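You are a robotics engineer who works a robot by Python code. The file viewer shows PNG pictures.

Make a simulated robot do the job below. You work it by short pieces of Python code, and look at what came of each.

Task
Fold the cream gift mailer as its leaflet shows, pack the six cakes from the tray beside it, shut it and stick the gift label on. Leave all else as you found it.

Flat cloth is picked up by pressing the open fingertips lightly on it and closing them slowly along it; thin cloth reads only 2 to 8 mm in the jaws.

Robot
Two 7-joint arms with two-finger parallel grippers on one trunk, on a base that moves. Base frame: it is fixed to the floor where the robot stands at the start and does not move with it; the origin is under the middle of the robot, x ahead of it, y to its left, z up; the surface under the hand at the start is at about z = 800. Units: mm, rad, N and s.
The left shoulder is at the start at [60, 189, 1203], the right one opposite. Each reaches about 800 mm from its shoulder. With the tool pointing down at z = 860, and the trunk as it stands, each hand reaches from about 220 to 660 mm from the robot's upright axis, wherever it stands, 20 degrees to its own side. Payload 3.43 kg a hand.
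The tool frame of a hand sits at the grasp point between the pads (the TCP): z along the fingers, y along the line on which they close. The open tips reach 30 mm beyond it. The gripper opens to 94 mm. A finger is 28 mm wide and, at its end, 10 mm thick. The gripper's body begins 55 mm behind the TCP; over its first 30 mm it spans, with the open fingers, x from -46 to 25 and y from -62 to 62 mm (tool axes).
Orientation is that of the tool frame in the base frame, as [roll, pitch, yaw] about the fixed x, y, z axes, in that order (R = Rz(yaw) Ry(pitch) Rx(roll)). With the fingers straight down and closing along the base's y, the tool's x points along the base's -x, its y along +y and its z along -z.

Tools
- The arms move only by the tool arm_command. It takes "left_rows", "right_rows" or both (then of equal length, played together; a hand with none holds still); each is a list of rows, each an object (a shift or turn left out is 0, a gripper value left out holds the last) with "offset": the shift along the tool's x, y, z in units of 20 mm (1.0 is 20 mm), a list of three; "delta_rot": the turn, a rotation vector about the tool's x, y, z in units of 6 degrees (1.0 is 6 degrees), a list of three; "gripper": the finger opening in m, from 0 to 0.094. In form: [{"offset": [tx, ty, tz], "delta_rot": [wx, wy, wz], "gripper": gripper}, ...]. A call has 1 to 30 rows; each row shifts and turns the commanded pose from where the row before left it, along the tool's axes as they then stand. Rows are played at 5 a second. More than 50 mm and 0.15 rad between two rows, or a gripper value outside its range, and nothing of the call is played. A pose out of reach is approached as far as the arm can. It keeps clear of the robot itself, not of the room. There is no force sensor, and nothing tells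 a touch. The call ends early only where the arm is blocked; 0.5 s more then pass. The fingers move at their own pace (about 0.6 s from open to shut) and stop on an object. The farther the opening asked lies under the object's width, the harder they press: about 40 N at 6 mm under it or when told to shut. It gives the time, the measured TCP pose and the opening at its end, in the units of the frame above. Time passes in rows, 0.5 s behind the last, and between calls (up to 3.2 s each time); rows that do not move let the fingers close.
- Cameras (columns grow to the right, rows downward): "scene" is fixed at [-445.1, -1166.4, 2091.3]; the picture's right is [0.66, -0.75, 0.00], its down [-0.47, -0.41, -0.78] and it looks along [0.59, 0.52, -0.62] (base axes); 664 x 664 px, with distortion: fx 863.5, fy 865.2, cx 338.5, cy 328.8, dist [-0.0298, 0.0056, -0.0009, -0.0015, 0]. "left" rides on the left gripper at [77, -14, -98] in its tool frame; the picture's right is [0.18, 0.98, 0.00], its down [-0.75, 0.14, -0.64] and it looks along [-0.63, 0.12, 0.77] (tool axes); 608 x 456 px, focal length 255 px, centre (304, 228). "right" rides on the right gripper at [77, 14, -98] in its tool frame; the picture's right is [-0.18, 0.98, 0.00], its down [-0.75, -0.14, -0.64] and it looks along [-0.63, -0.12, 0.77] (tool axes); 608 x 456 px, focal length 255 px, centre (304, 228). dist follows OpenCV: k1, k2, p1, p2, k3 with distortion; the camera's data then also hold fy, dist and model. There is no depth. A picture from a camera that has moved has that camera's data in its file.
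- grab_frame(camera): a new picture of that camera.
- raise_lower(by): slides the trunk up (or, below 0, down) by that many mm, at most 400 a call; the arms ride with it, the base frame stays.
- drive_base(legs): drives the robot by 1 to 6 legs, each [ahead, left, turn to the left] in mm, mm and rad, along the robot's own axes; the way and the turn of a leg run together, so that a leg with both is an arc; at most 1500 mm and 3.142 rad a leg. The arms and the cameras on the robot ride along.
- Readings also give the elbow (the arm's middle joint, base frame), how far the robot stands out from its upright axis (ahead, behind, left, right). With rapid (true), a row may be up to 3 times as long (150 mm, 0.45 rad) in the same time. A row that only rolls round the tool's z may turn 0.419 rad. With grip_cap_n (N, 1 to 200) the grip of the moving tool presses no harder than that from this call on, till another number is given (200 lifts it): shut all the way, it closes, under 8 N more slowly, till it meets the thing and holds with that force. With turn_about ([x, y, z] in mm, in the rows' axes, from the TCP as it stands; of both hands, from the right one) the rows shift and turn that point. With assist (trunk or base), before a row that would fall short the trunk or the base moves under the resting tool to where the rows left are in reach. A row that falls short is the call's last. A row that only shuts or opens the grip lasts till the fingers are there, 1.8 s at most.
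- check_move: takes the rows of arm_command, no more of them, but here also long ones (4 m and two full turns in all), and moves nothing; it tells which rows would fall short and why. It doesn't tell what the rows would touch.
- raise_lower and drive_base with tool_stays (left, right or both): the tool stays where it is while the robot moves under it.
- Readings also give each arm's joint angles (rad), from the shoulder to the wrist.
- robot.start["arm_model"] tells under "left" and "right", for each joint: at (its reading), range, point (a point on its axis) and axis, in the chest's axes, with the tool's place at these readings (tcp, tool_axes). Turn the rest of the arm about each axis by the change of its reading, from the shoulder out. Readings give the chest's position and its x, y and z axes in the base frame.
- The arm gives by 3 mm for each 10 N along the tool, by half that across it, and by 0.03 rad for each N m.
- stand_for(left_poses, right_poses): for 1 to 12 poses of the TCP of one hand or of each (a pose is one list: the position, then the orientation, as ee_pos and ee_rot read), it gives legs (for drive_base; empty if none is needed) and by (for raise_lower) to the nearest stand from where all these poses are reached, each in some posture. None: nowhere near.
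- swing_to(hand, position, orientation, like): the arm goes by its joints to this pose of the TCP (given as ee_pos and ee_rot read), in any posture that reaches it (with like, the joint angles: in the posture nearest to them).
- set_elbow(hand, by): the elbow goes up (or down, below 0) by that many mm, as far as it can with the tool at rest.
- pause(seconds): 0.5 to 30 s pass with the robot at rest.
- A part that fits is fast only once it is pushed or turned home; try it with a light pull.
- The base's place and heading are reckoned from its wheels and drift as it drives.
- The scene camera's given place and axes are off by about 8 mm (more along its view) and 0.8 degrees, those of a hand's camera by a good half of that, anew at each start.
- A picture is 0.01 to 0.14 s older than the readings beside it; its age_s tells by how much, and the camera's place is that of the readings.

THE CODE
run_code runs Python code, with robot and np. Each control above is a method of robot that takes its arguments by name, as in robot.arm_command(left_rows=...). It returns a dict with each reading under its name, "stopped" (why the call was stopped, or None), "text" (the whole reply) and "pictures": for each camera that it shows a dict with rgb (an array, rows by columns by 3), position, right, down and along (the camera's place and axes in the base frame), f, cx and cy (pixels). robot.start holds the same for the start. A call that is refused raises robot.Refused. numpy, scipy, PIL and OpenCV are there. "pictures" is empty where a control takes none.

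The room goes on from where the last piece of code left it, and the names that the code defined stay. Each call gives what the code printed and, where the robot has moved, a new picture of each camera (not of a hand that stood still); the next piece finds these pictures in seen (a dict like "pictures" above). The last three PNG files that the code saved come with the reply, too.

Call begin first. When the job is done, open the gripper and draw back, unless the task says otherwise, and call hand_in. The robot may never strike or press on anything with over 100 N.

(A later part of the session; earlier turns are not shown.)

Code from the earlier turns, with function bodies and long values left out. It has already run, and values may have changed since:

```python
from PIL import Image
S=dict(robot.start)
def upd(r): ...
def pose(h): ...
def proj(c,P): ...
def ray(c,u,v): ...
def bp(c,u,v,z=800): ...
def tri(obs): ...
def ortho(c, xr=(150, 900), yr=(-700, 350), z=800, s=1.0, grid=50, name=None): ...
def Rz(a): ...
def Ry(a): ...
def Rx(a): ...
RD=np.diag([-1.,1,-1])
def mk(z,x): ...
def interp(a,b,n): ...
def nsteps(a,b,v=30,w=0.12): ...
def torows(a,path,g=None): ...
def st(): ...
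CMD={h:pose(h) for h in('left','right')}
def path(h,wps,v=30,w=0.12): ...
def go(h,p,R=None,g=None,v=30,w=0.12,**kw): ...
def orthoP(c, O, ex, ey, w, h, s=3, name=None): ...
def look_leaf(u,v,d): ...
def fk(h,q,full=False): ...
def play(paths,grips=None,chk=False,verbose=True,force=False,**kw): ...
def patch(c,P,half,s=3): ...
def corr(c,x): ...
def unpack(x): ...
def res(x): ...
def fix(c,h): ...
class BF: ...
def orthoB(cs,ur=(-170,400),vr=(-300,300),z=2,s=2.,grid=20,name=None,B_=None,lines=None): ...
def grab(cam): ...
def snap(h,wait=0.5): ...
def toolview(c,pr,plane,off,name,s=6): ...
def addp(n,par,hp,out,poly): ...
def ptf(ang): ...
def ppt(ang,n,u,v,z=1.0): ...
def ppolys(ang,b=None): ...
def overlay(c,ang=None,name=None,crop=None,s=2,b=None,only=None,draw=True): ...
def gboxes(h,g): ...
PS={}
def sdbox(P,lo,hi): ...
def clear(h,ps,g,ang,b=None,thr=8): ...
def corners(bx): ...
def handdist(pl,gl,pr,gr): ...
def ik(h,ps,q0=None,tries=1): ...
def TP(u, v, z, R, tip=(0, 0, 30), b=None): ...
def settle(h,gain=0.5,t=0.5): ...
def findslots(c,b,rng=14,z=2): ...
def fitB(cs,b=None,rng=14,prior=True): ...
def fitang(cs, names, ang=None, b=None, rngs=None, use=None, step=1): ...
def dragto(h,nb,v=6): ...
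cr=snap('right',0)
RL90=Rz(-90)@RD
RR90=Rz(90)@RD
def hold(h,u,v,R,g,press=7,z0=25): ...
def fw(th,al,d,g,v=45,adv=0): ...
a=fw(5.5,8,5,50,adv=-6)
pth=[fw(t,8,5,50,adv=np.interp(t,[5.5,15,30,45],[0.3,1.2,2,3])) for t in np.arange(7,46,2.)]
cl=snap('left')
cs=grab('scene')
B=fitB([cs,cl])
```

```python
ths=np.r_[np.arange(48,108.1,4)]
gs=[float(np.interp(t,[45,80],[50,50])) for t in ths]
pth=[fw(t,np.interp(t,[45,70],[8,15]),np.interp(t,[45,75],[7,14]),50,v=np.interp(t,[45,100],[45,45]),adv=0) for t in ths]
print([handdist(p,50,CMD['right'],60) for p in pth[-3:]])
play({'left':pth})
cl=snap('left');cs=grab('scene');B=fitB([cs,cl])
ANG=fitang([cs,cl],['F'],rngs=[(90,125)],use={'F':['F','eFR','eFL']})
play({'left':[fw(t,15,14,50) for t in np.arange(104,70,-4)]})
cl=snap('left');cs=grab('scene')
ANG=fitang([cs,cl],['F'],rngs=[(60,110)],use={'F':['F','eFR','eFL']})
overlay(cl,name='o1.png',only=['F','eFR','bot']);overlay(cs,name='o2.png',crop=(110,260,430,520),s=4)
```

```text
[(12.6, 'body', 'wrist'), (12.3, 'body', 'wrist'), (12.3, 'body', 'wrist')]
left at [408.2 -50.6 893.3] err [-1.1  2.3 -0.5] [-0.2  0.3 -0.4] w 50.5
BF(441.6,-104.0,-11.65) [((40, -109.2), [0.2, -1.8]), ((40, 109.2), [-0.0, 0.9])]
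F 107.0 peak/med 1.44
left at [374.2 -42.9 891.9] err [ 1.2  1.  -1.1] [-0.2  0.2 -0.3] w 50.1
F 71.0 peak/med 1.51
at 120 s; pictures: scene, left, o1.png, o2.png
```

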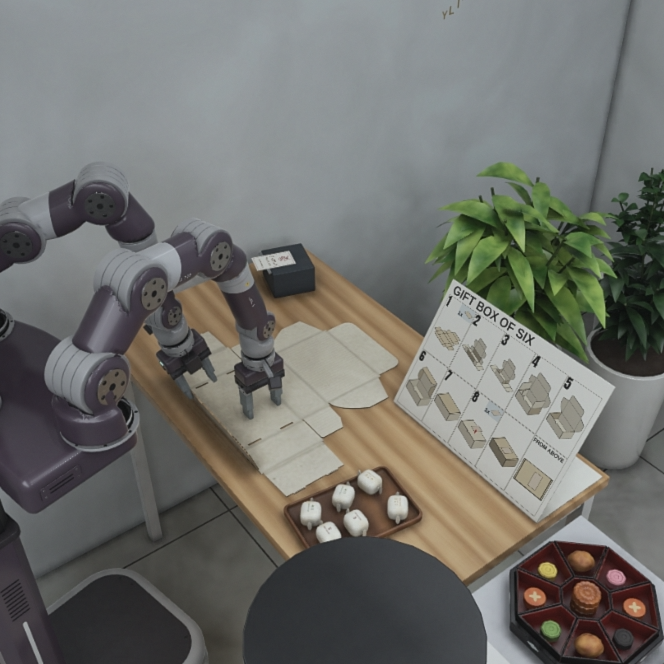

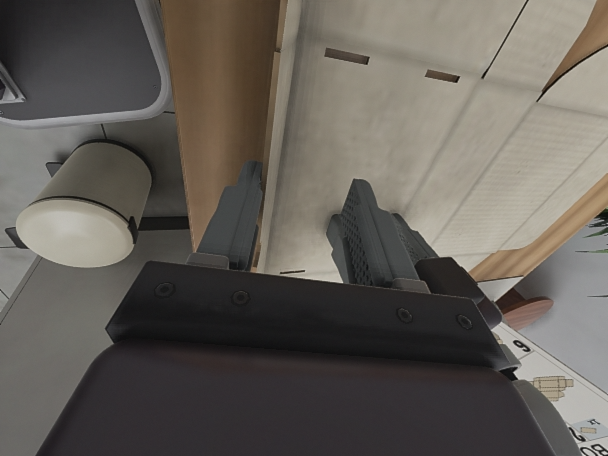

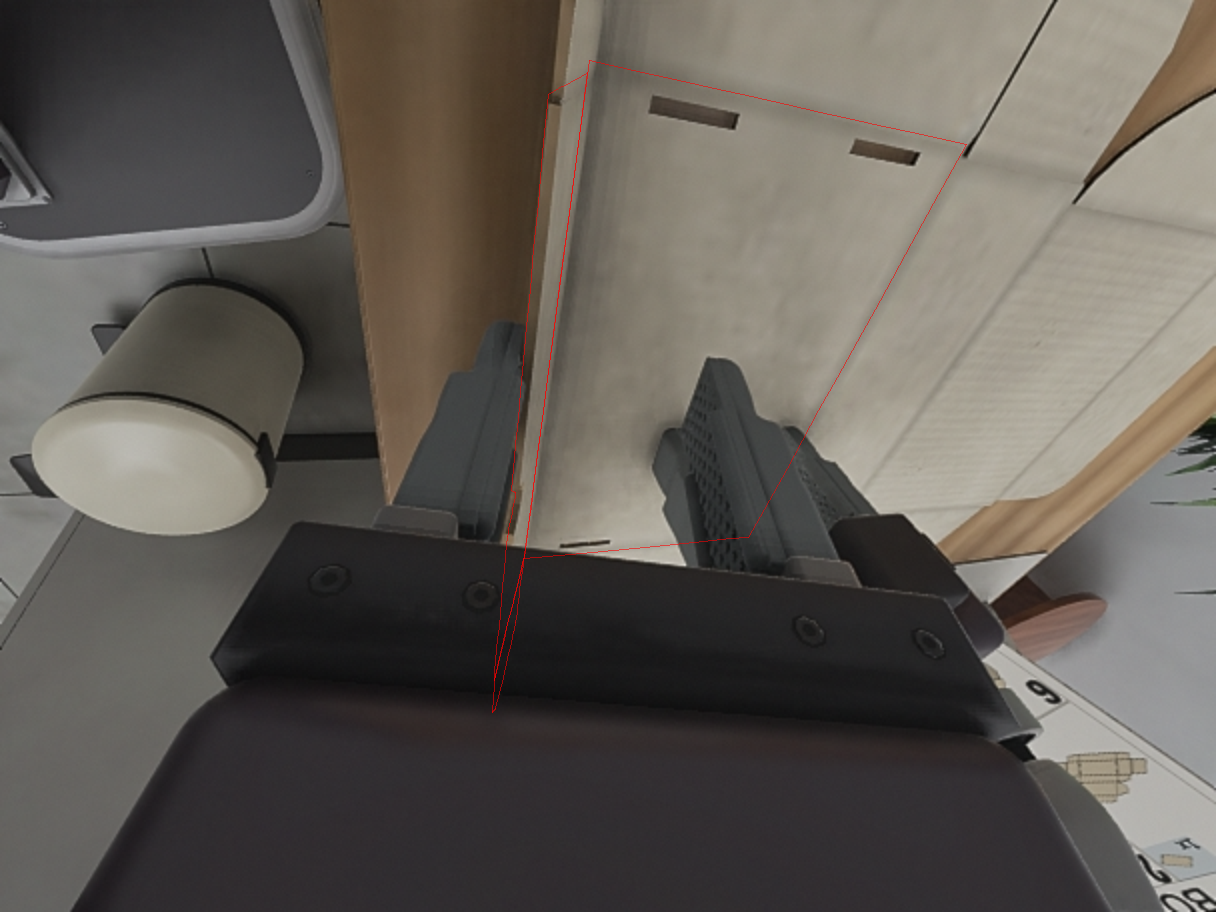

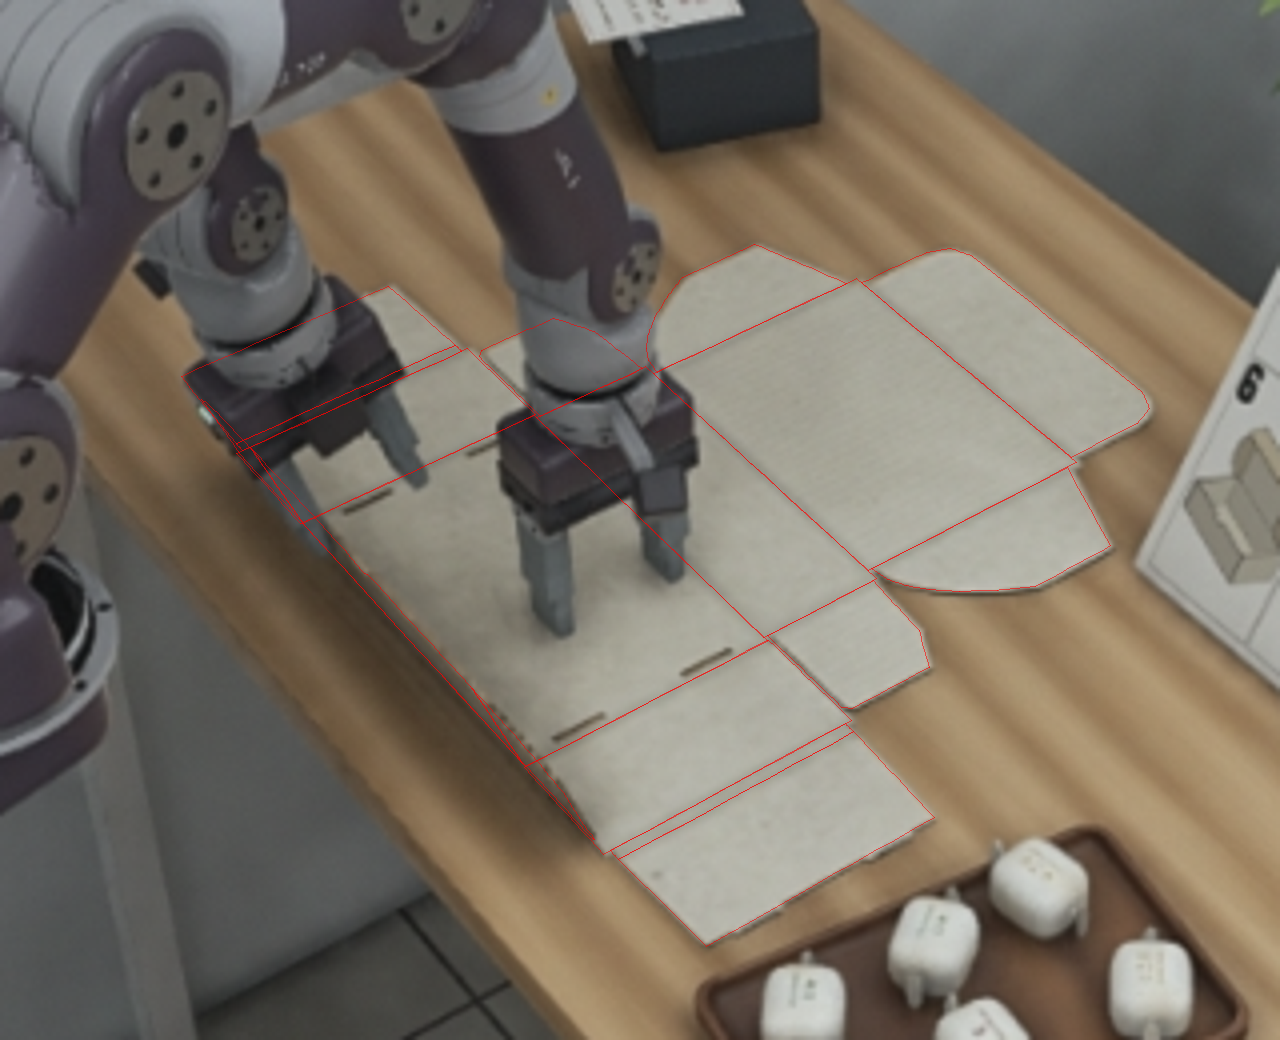

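```python
play({'left':[fw(t,15,14,50) for t in np.arange(68,47,-4)]})
cl=snap('left');cs=grab('scene');B=fitB([cs,cl])
ANG=fitang([cs,cl],['F'],rngs=[(40,80)],use={'F':['F','eFR','eFL']})
cl=snap('left',5);cs=grab('scene')
ANG=fitang([cs,cl],['F'],rngs=[(40,80)],use={'F':['F','eFR','eFL']})
overlay(cl,name='o1.png',only=['F','eFR','bot'])
```

```text
left at [347.3 -38.5 876.4] err [ 0.2  0.1 -0.8] [-0.2  0.1 -0.1] w 50.1
BF(442.2,-105.2,-12.14) [((40, -109.2), [0.3, -0.5]), ((-40, -109.2), [-0.4, -0.1]), ((40, 109.2), [0.0, 0.6]), ((-40, 109.2), [0.0, -0.1])]
F 70.0 peak/med 1.76
F 70.0 peak/med 1.78
at 127 s; pictures: scene, left, o1.png
```

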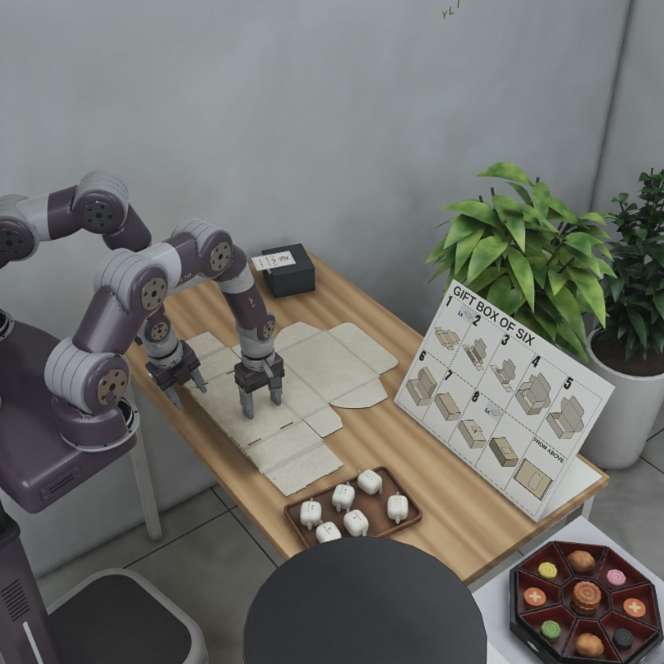

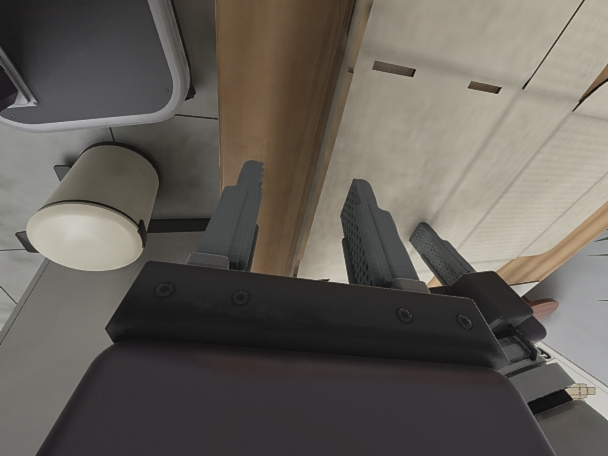

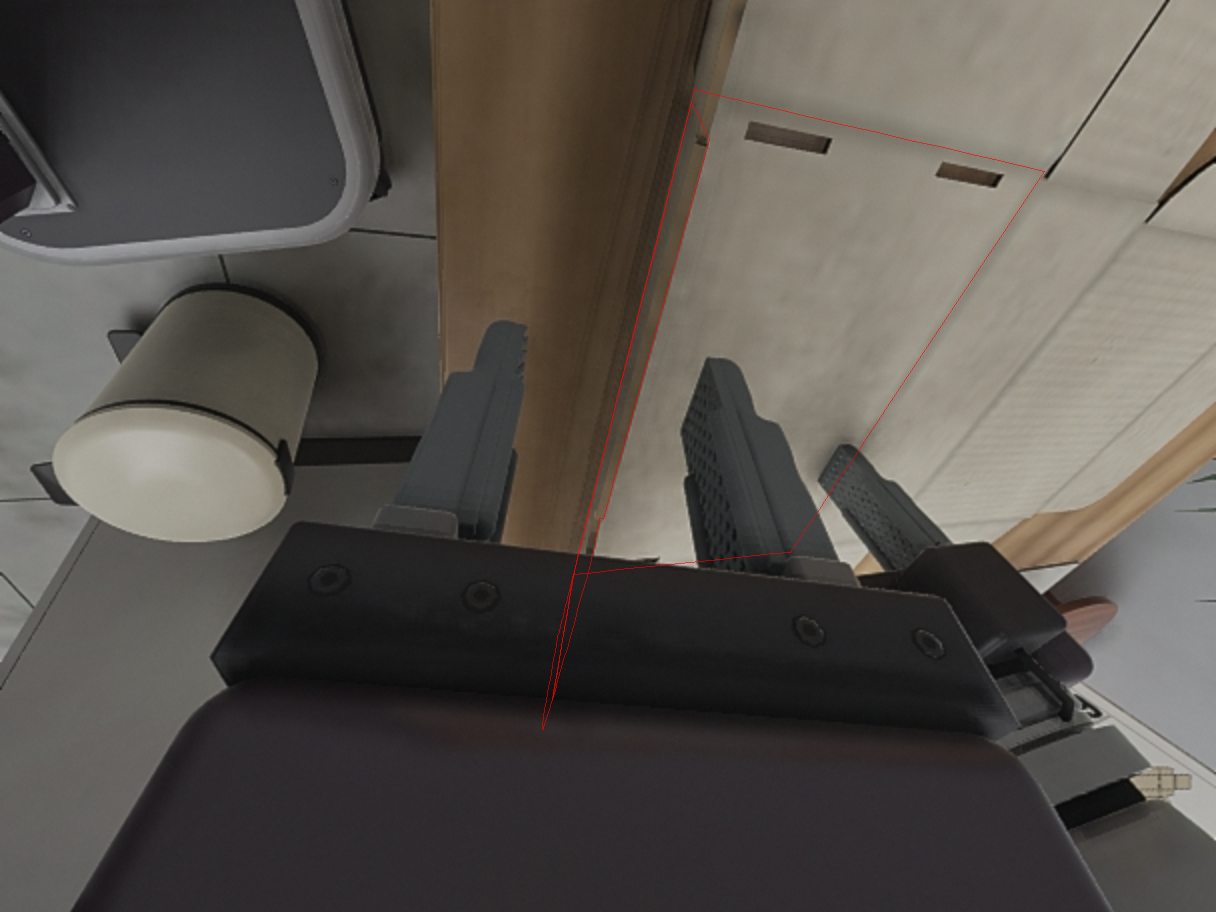

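```python
pth=[fw(t,15,12,50,v=48) for t in np.arange(54,127.1,4.05)]
print(clear('left',pth[-1],50,{'F':127}),handdist(pth[-1],50,CMD['right'],60))
play({'left':pth})
cl=snap('left');cs=grab('scene')
fitang([cs,cl],['F'],rngs=[(110,140)],use={'F':['F','eFR','eFL']})
play({'left':[fw(t,15,12,50,v=48) for t in np.arange(122,68,-5)]})
cl=snap('left');cs=grab('scene');B=fitB([cs,cl])
ANG=fitang([cs,cl],['F'],rngs=[(70,110)],use={'F':['F','eFR','eFL']})
overlay(cl,name='o1.png',only=['F','eFR','bot'])
```

```text
{'F': (0.1, 'tip-')} (3.8, 'wrist', 'wrist')
left at [428.4 -51.2 886.4] err [-1.7  2.3 -0.2] [ 0.1  0.3 -0.2] w 50.7
F 127.0 peak/med 1.27
left at [375.2 -41.5 894. ] err [ 0.9 -0.  -0.9] [ 0.2 -0.1 -0.2] w 50.3
BF(442.5,-105.5,-12.23) [((40, -109.2), [-0.0, 0.2]), ((40, 109.2), [0.0, -0.1])]
F 70.0 peak/med 1.26
at 135 s; pictures: scene, left, o1.png
```

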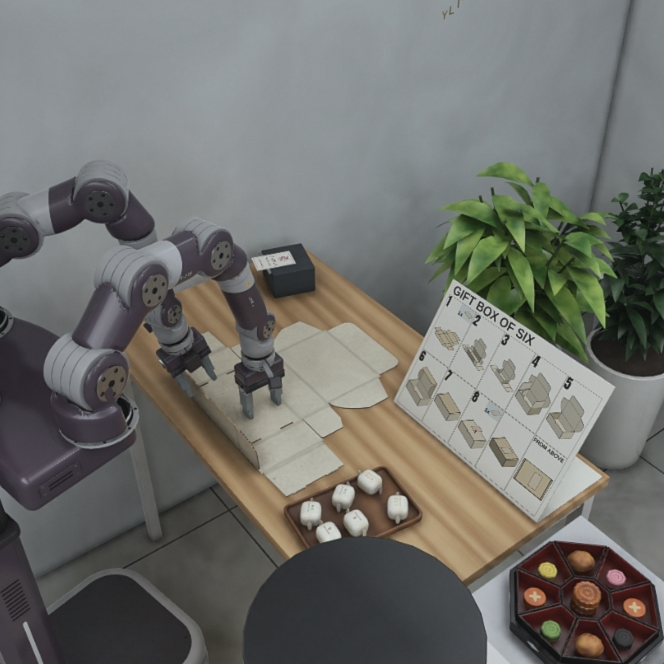

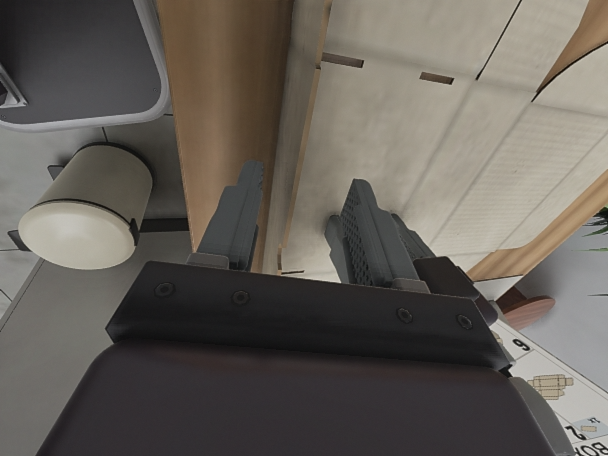

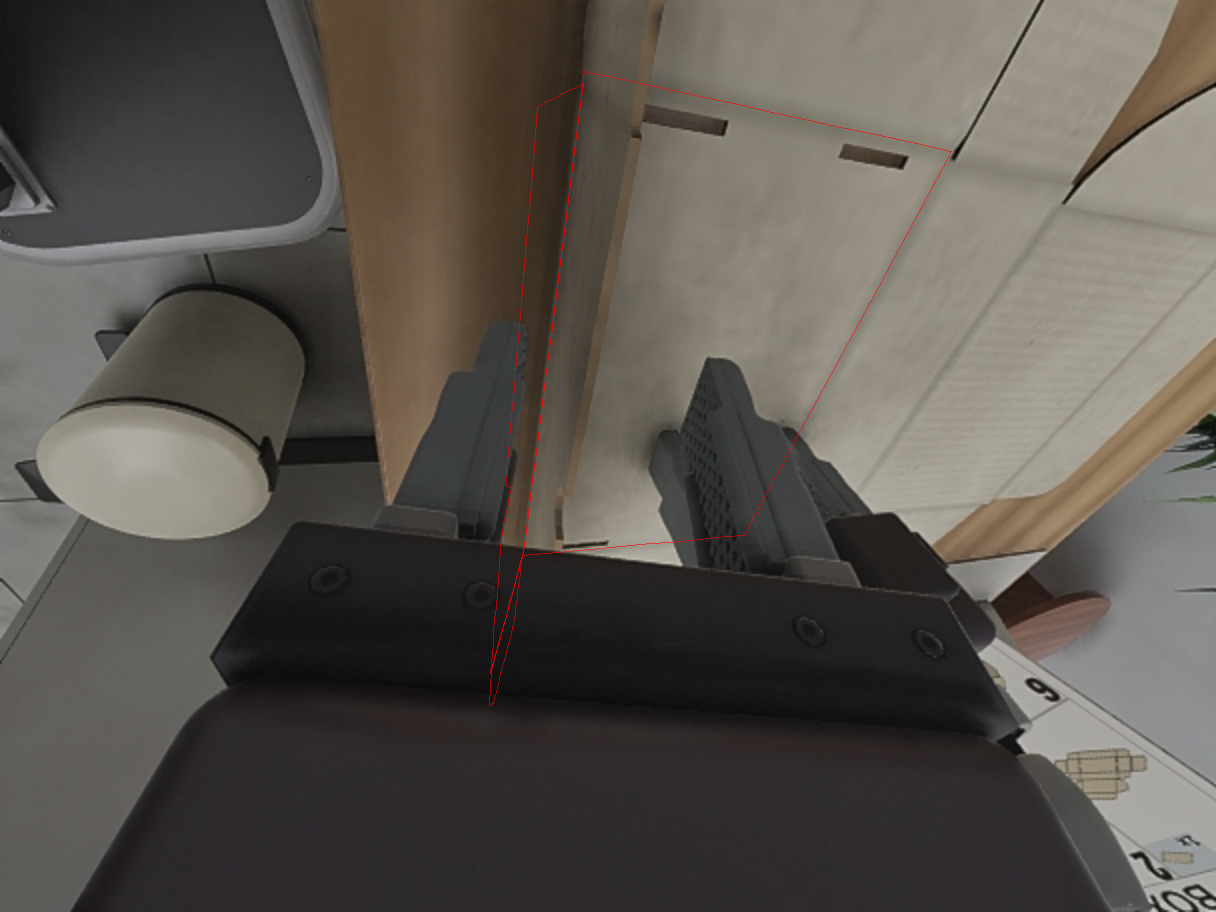

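```python
ANG=fitang([cs,cl],['F'],rngs=[(78,105)],use={'F':['F','eFR','eFL']},step=0.5)
overlay(cl,name='o1.png',only=['F','eFR','bot']);overlay(cs,name='o2.png',crop=(150,340,350,510),s=6)
```

```text
F 86.5 peak/med 1.24
at 135 s; pictures: o1.png, o2.png
```

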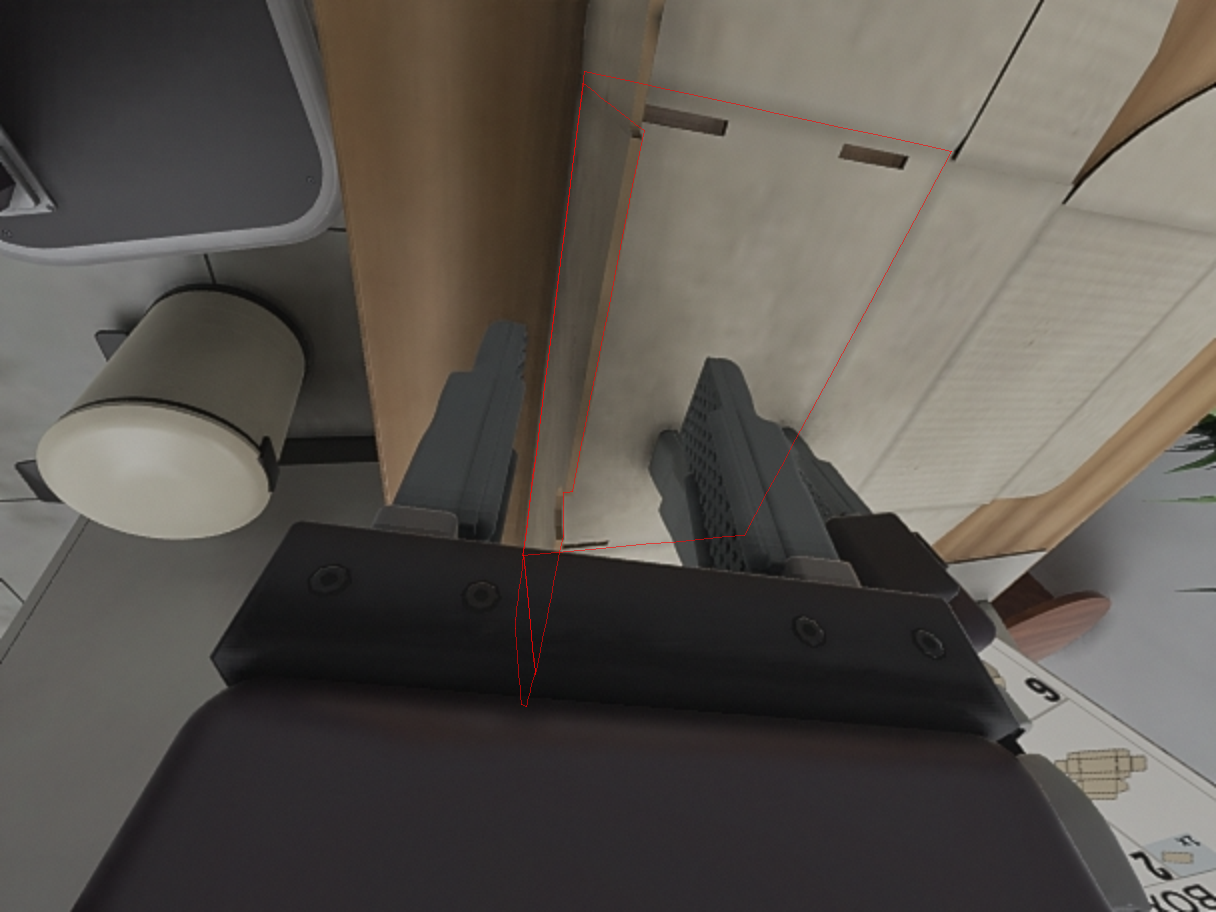

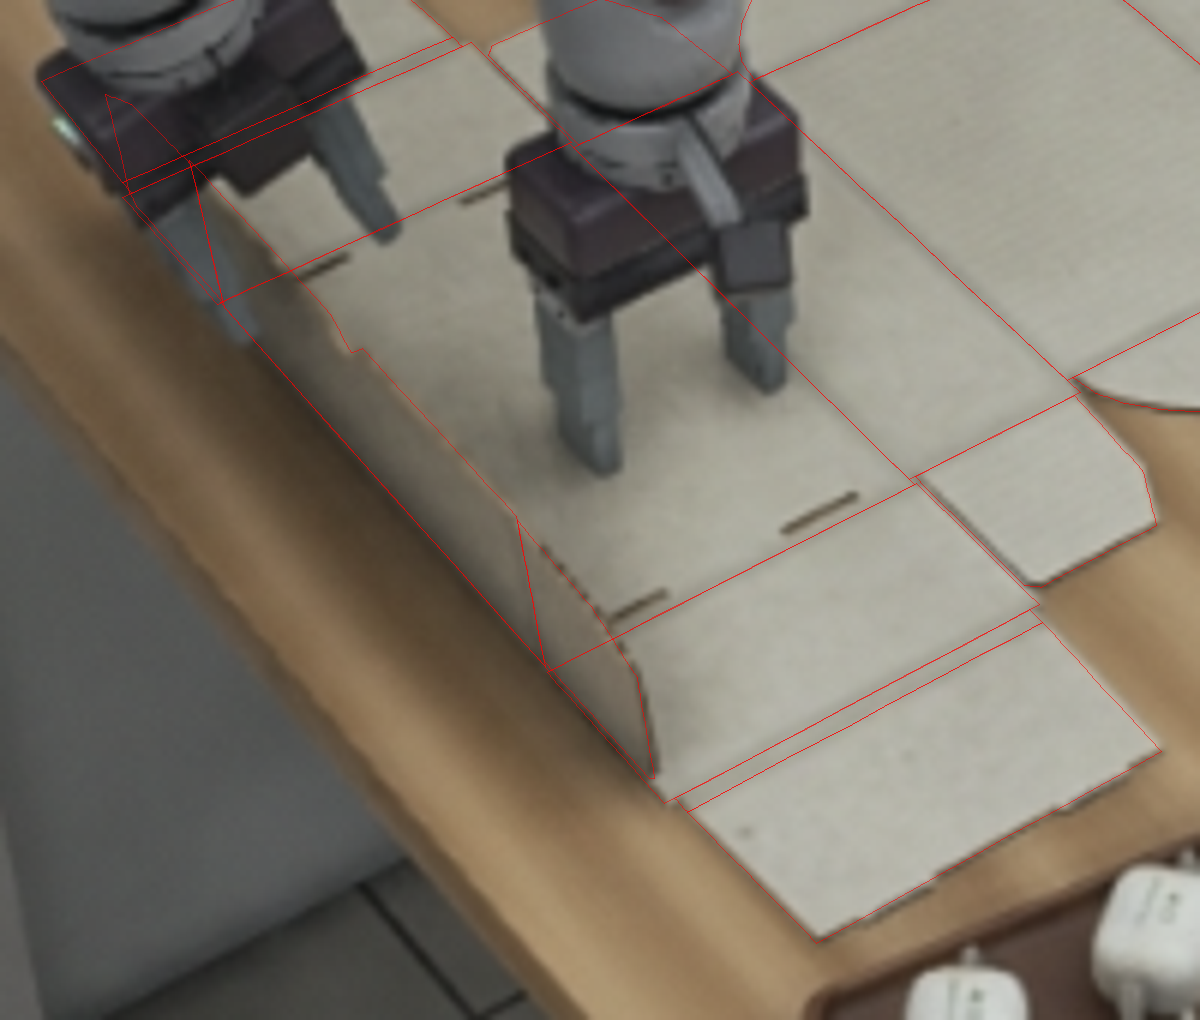

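```python
pth=[fw(72,15,12,50,v=65)]+[fw(t,15,12,50,v=65) for t in np.arange(76,130.1,4.5)]
print(handdist(pth[-1],50,CMD['right'],60))
play({'left':pth})
play({'left':[fw(t,15,12,50,v=65) for t in np.arange(124,73,-5)]})
cl=snap('left');cs=grab('scene');B=fitB([cs,cl])
ANG=fitang([cs,cl],['F'],rngs=[(82,105)],use={'F':['F','eFR','eFL']},step=0.5)
overlay(cl,name='o1.png',only=['F','eFR','bot'])
```

```text
(14.6, 'blk', 'wrist')
left at [434.8 -36.9 883. ] err [-1.9  0.9 -1.6] [ 0.2  0.2 -0. ] w 50.2
left at [380.4 -24.2 895.2] err [-0.2  1.4 -0.5] [ 0.1 -0.  -0.2] w 50.6
BF(442.0,-105.1,-11.88) [((40, -109.2), [0.0, -0.4]), ((40, 109.2), [-0.0, 0.3])]
F 92.5 peak/med 1.4
at 142 s; pictures: scene, left, o1.png
```

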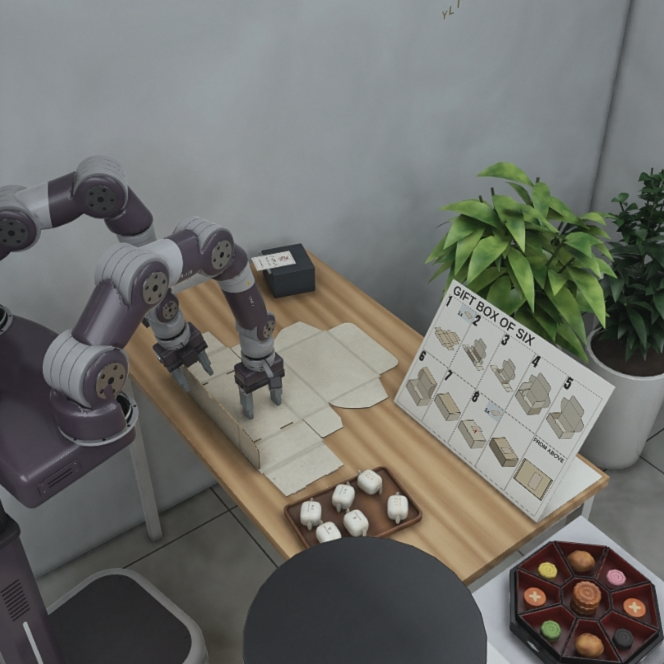

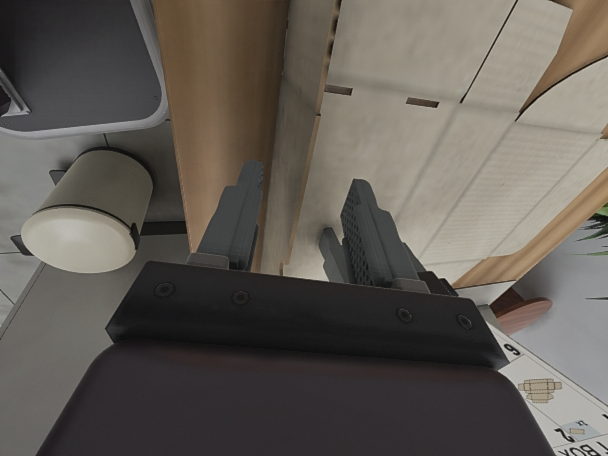

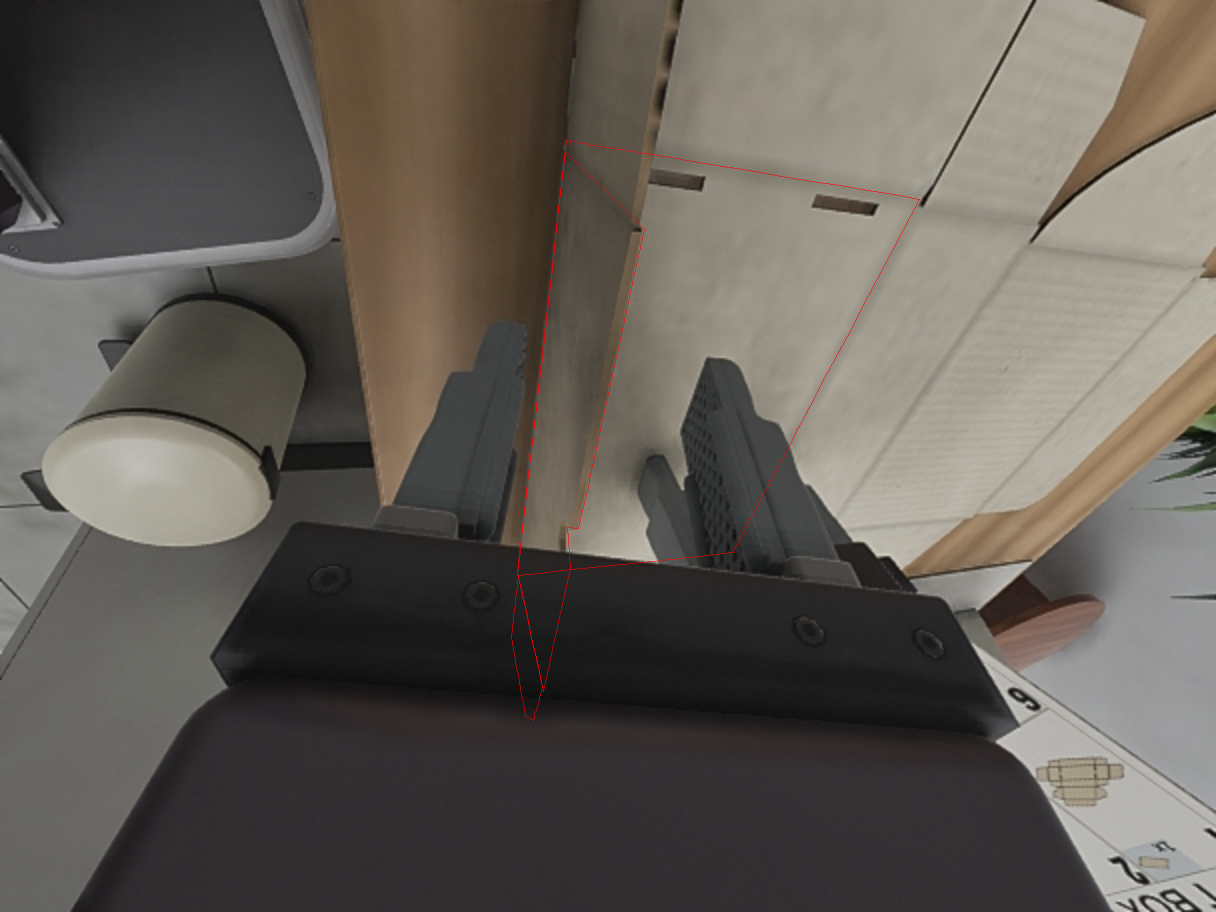

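```python
ANG['F']=91.5
p,R=CMD['right'];go('right',p+[0,0,25],R,v=8)
go('right',*TP(28,-120,130,RR90))
play({'left':path('left',[TP(-74.3,40,48,RL90)],v=8,w=0.06)});settle('left')
go('left',*CMD['left'],g=0,grip_cap_n=20)
upd(robot.pause(seconds=1));print(S['left_gripper_width'])
nb=BF(400,-35,-10);dragto('left',nb,v=8)
cl=snap('left');cs=grab('scene');B=fitB([cs,cl],nb)
overlay(cs,name='o1.png',crop=(90,260,430,520),s=4)
```

```text
right at [ 461.  -145.7  851.7] err [ 0.8 -0.7  1.2] [ 0.1 -0.2 -0.1] w 60.4
right at [ 444.8 -228.7  960.6] err [ 0.1 -0.4  0.6] [0.1 0.1 0.1] w 60.4
left at [377.1 -51.7 876.4] err [-0.5 -1.  -1.6] [ 0.  -0.1 -0.3] w 50.6
settle left [-0.4 -0.8 -1.5] [-0.08 -0.08 -0.25]
left at [378.5 -50.1 876.5] err [ 1.1  1.  -0.8] [ 0.1  0.1 -0.1] w 6.5
6.5
left at [335.4  17.6 877. ] err [ 1.8  0.7 -0.2] [ 0.1  0.  -0.3] w 6.5
BF(404.7,-37.1,-10.44) [((40, 109.2), [0.4, 0.1]), ((40, -109.2), [0.1, -0.3]), ((40, 109.2), [-0.3, 0.0]), ((-40, 109.2), [0.0, 0.1])]
at 155 s; pictures: scene, right, left, o1.png
```

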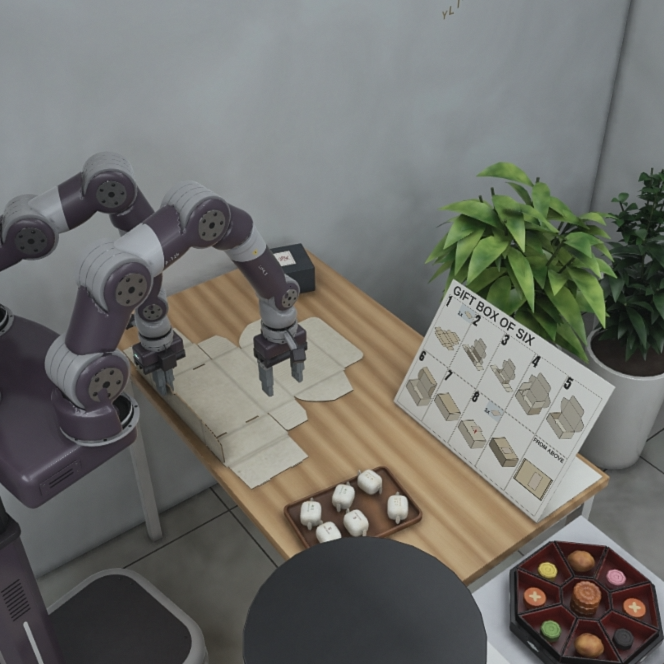

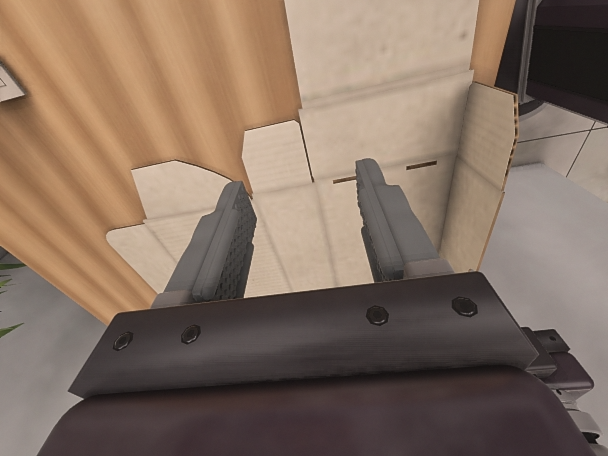

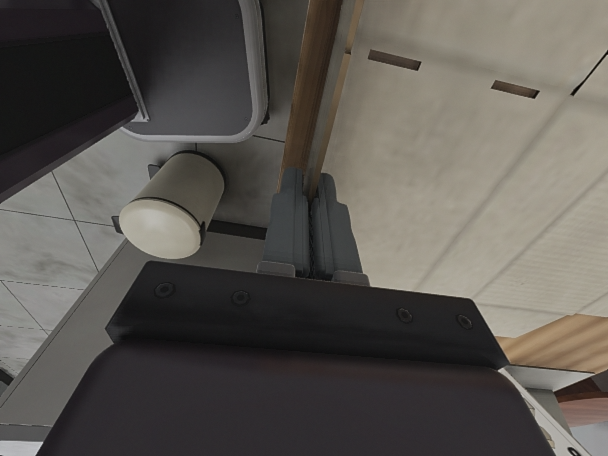

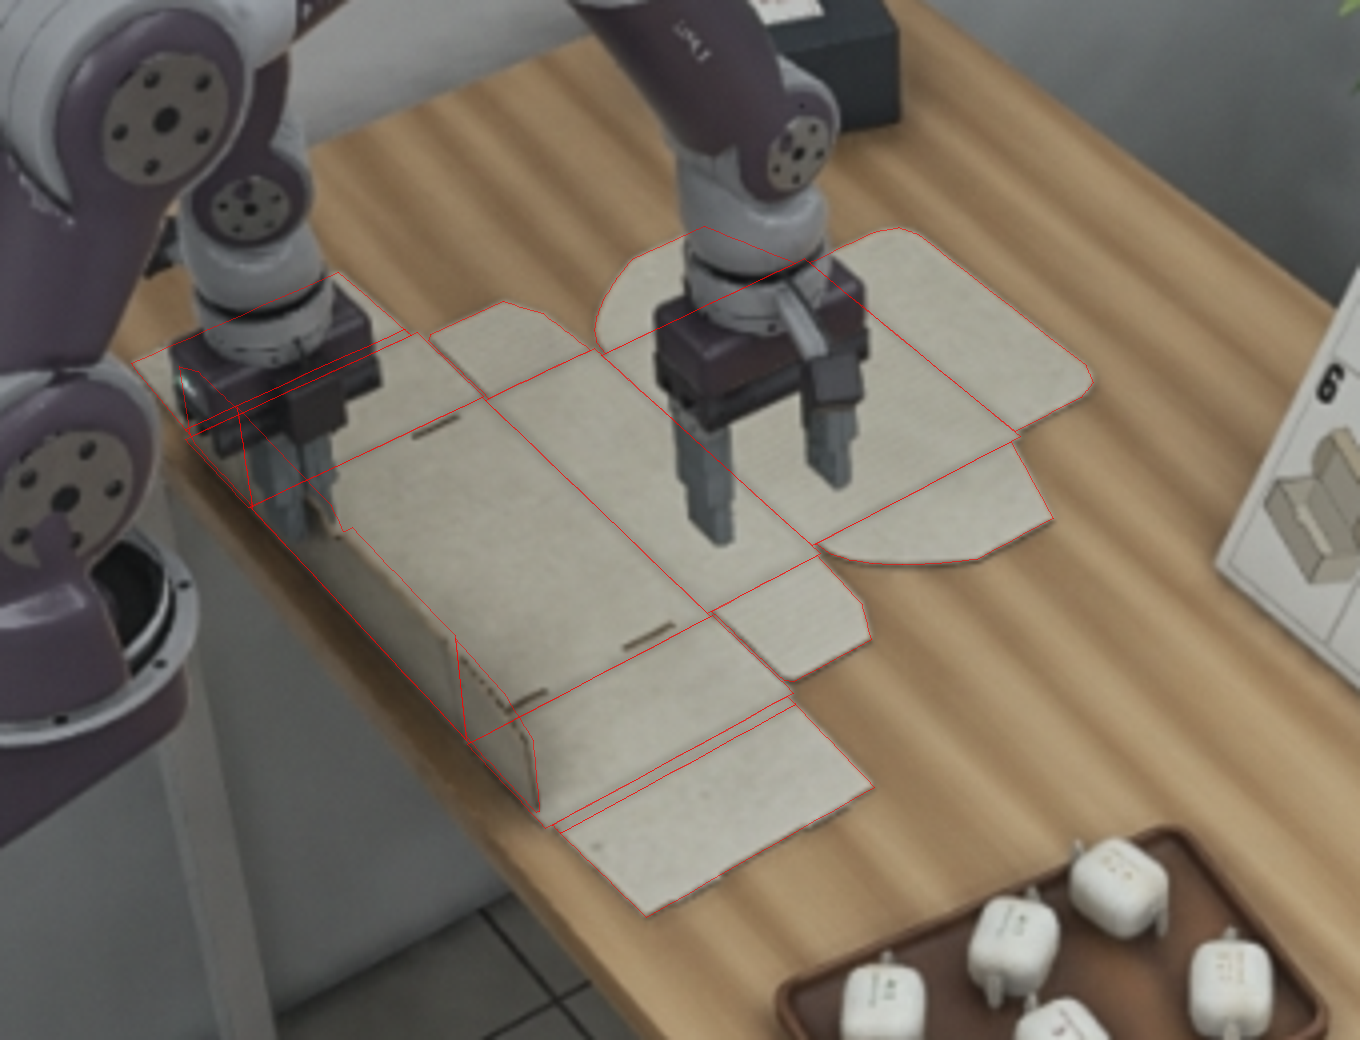

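```python
def zoom(c,crop,name,s=6):
    Image.fromarray(c['rgb']).crop(crop).resize((int((crop[2]-crop[0])*s),int((crop[3]-crop[1])*s)),Image.BICUBIC).save(name)
zoom(cl,(240,120,400,290),'o1.png')
p,R=CMD['left'];go('left',p,R,g=20)
go('left',p+[0,0,10],R,v=5)
go('left',*CMD['left'],g=0);upd(robot.pause(seconds=1));print(S['left_gripper_width'])
cl=snap('left');zoom(cl,(240,120,400,290),'o2.png')
```

```text
left at [335.8  17.4 876.9] err [ 2.2  0.5 -0.4] [ 0.1  0.2 -0.1] w 20.4
left at [335.   18.6 885.8] err [ 1.4  1.7 -1.5] [ 0.1  0.2 -0.1] w 20.4
left at [333.4  17.9 887.5] err [-0.2  1.   0.2] [0.1 0.2 0.1] w 2.5
2.7
at 159 s; pictures: scene, left, o1.png, o2.png
```

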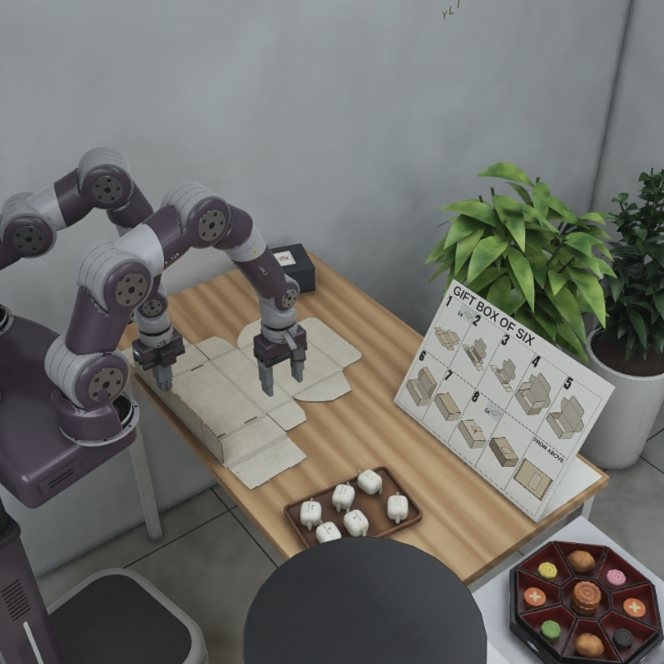

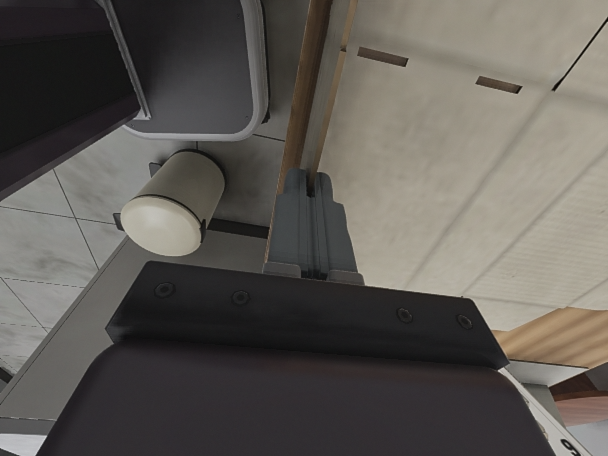

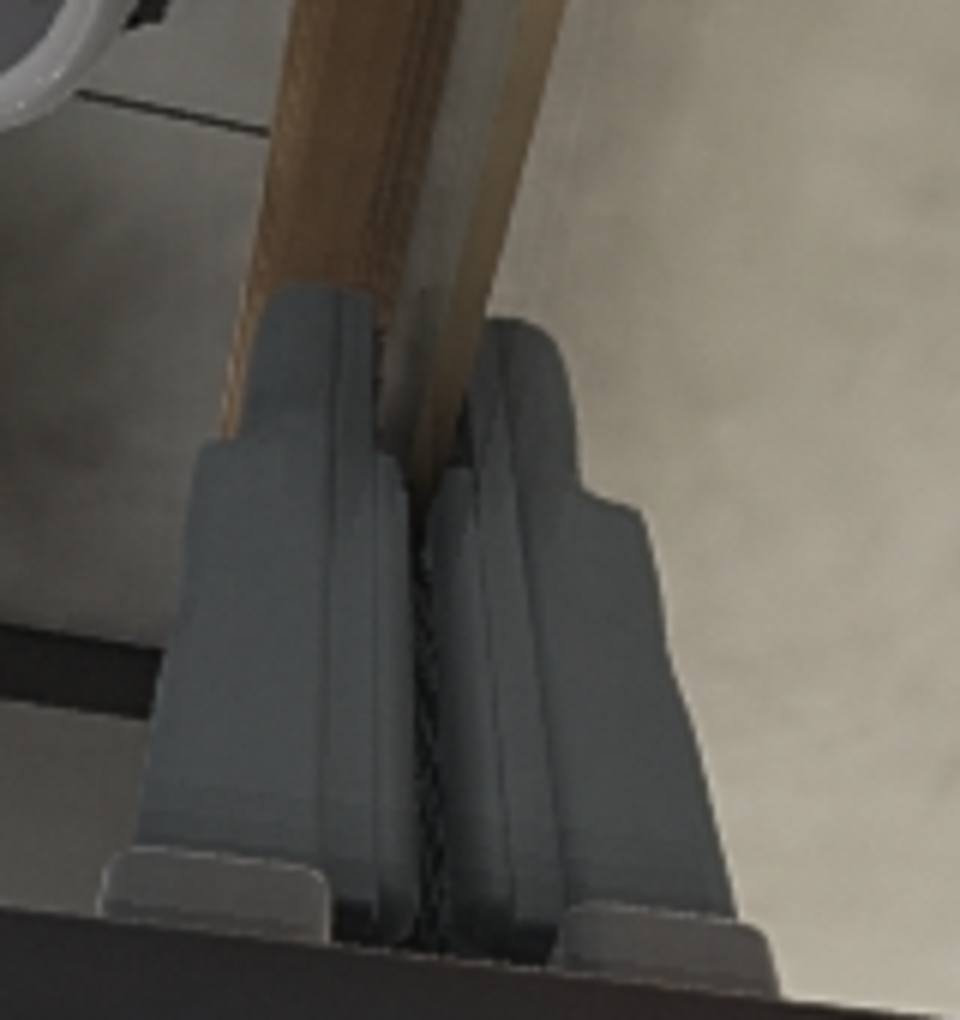

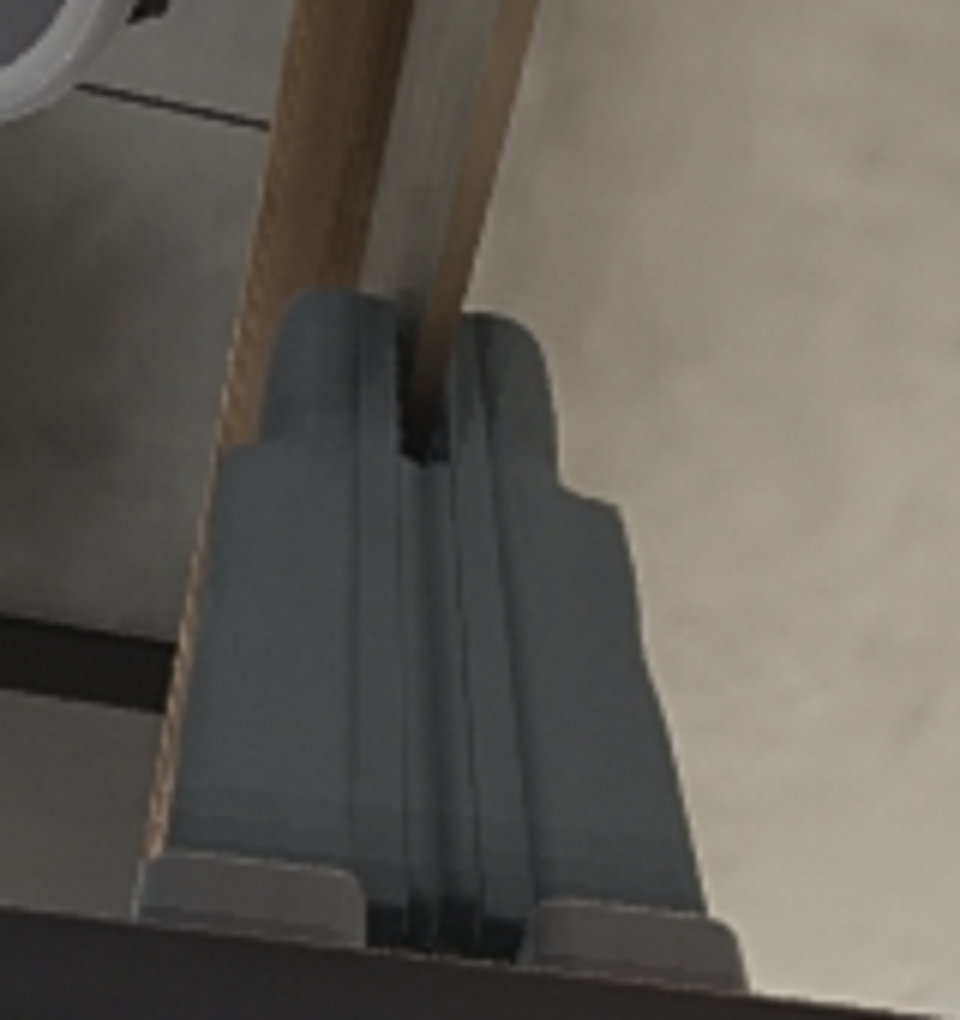

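```python
go('left',*CMD['left'],g=30)
p,R=CMD['left'];go('left',p+[0,0,40],R,v=15)
go('left',*TP(0,10,100,RL90),g=80)
cl=snap('left');cs=grab('scene');B=fitB([cs,cl])
ANG=fitang([cs,cl],['F'],rngs=[(82,100)],use={'F':['F','eFR','eFL']},step=0.5)
HZ=1.25
def gripP(ang,n,u,v,dirn,xs=1,depth=19,b=None,off=0):
    # pads centred on panel n at flat point (u,v); dirn = flat direction in which the fingers point
    b=b or B;R,t=ptf(ang)[n]
    z=R@np.array([*dirn,0.]);z/=np.linalg.norm(z);y=R@np.array([0,0,1.])*xs;x=np.cross(y,z)
    Rt=np.stack([x,y,z],1);p=R@np.array([u,v,1.25+off])+t
    return TP(*p,Rt,(0,0,depth),b)
def insdepth(ps,ang,n):
    T=ptf(ang);P=(((PS[n]@T[n][0].T+T[n][1]+[0,0,800])@B.R.T+B.o)-ps[0])@ps[1]
    m=np.abs(P[:,0])<=14.5;return round(30-P[m,2].min(),1)
def earpose(th,ph,ga,r=48,e=57):
    return gripP({**ANG,'K':th,'eKR':ph},'eKR',75.5+r,-113-e,(-np.sin(np.radians(ga)),np.cos(np.radians(ga))))
for th,ph,ga,r,e in[(0,50,0,40,58),(0,50,10,45,58),(30,50,0,40,58),(55,50,0,40,58),(68,45,0,40,58),(38,40,35,52,54),(70,25,35,52,54),(90,5,35,52,54),(108,0,35,52,54),(70,10,55,58,50),(90,0,55,58,50),(130,0,55,58,50),(130,0,45,55,52)]:
    ps=earpose(th,ph,ga,r,e);a={**ANG,'K':th,'eKR':ph}
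    er,q=ik('right',ps,[0.3,0.6,0.5,1.5,0,0.7,0])
    cc=clear('right',ps,2.5,a,thr=12);cc.pop('eKR',0)
    print((th,ph,ga),np.round(B.R.T@ps[1][:,2],2),'ik',round(er,1),np.round(q,2),cc,insdepth(ps,a,'eKR'))
```

```text
left at [334.   18.4 886.8] err [ 0.4  1.5 -0.5] [ 0.2  0.3 -0. ] w 29.6
left at [334.9  17.2 926.4] err [ 1.3  0.3 -0.9] [ 0.1  0.2 -0. ] w 29.6
left at [406.2 -25.6 931.2] err [-0.3  1.6  1.2] [0.3 0.5 0.2] w 79.7
BF(400.0,-37.0,-10.40) [((40, 109.2), [0.2, 0.6]), ((40, -109.2), [0.7, 0.2]), ((40, -109.2), [-0.6, -0.1]), ((-40, -109.2), [0.0, -0.4])]
F 92.5 peak/med 1.41
(0, 50, 0) [-0.    0.64 -0.77] ik 0.0 [ 0.37  1.02  0.56  1.17  0.99  0.85 -1.04] {} 24.0
(0, 50, 10) [-0.17  0.63 -0.75] ik 8.2 [ 0.35  1.43 -0.21  1.49  0.82  0.93 -0.89] {} 25.8
(30, 50, 0) [ 0.38  0.64 -0.66] ik 0.0 [ 0.44  0.55  1.3   1.07  1.64  0.81 -2.  ] {} 24.0
(55, 50, 0) [ 0.63  0.64 -0.44] ik 0.0 [ 0.53  0.77  1.16  1.35 -1.09 -1.18  0.28] {'eFR': (3.0, 'cam'), 'IR': (11.2, 'cam')} 24.0
(68, 45, 0) [ 0.66  0.71 -0.26] ik 0.0 [ 0.62  0.89  1.28  1.09 -1.23 -1.34  0.16] {'SR': (9.2, 'cam'), 'bR': (3.9, 'cam'), 'IR': (-16.3, 'cam'), 'table': (-21.5, 'cam')} 24.0
(38, 40, 35) [-0.13  0.63 -0.77] ik 0.0 [ 0.37  1.08  0.34  1.33  0.85  0.91 -1.44] {} 27.5
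(70, 25, 35) [ 0.13  0.74 -0.66] ik 0.0 [ 0.5   0.81  0.91  1.17  1.22  0.92 -2.4 ] {} 27.5
(90, 5, 35) [ 0.07  0.82 -0.57] ik 0.0 [ 0.55  1.22  0.24  1.53 -1.95 -1.01  0.18] {} 27.5
(108, 0, 35) [ 0.18  0.82 -0.55] ik 0.0 [ 0.58  1.05  0.59  1.4  -1.82 -1.02 -0.26] {'table': (11.6, 'cam')} 27.5
(70, 10, 55) [-0.19  0.56 -0.8 ] ik 0.0 [ 0.36  1.02  0.46  1.22  0.72  0.92 -2.05] {'wR': (-1.6, 'blk')} 21.1
(90, 0, 55) [-0.    0.57 -0.82] ik 0.0 [ 0.39  0.97  0.37  1.56 -2.07 -0.69  0.37] {'wR': (-2.3, 'blk')} 21.1
(130, 0, 55) [ 0.53  0.57 -0.63] ik 0.0 [ 0.52  0.7   1.09  1.52 -1.06 -0.96 -1.15] {'wR': (-2.3, 'blk')} 21.1
(130, 0, 45) [ 0.45  0.71 -0.54] ik 0.0 [ 0.61  0.77  1.13  1.31 -1.39 -1.01 -0.93] {} 25.5
at 162 s; pictures: scene, left
```

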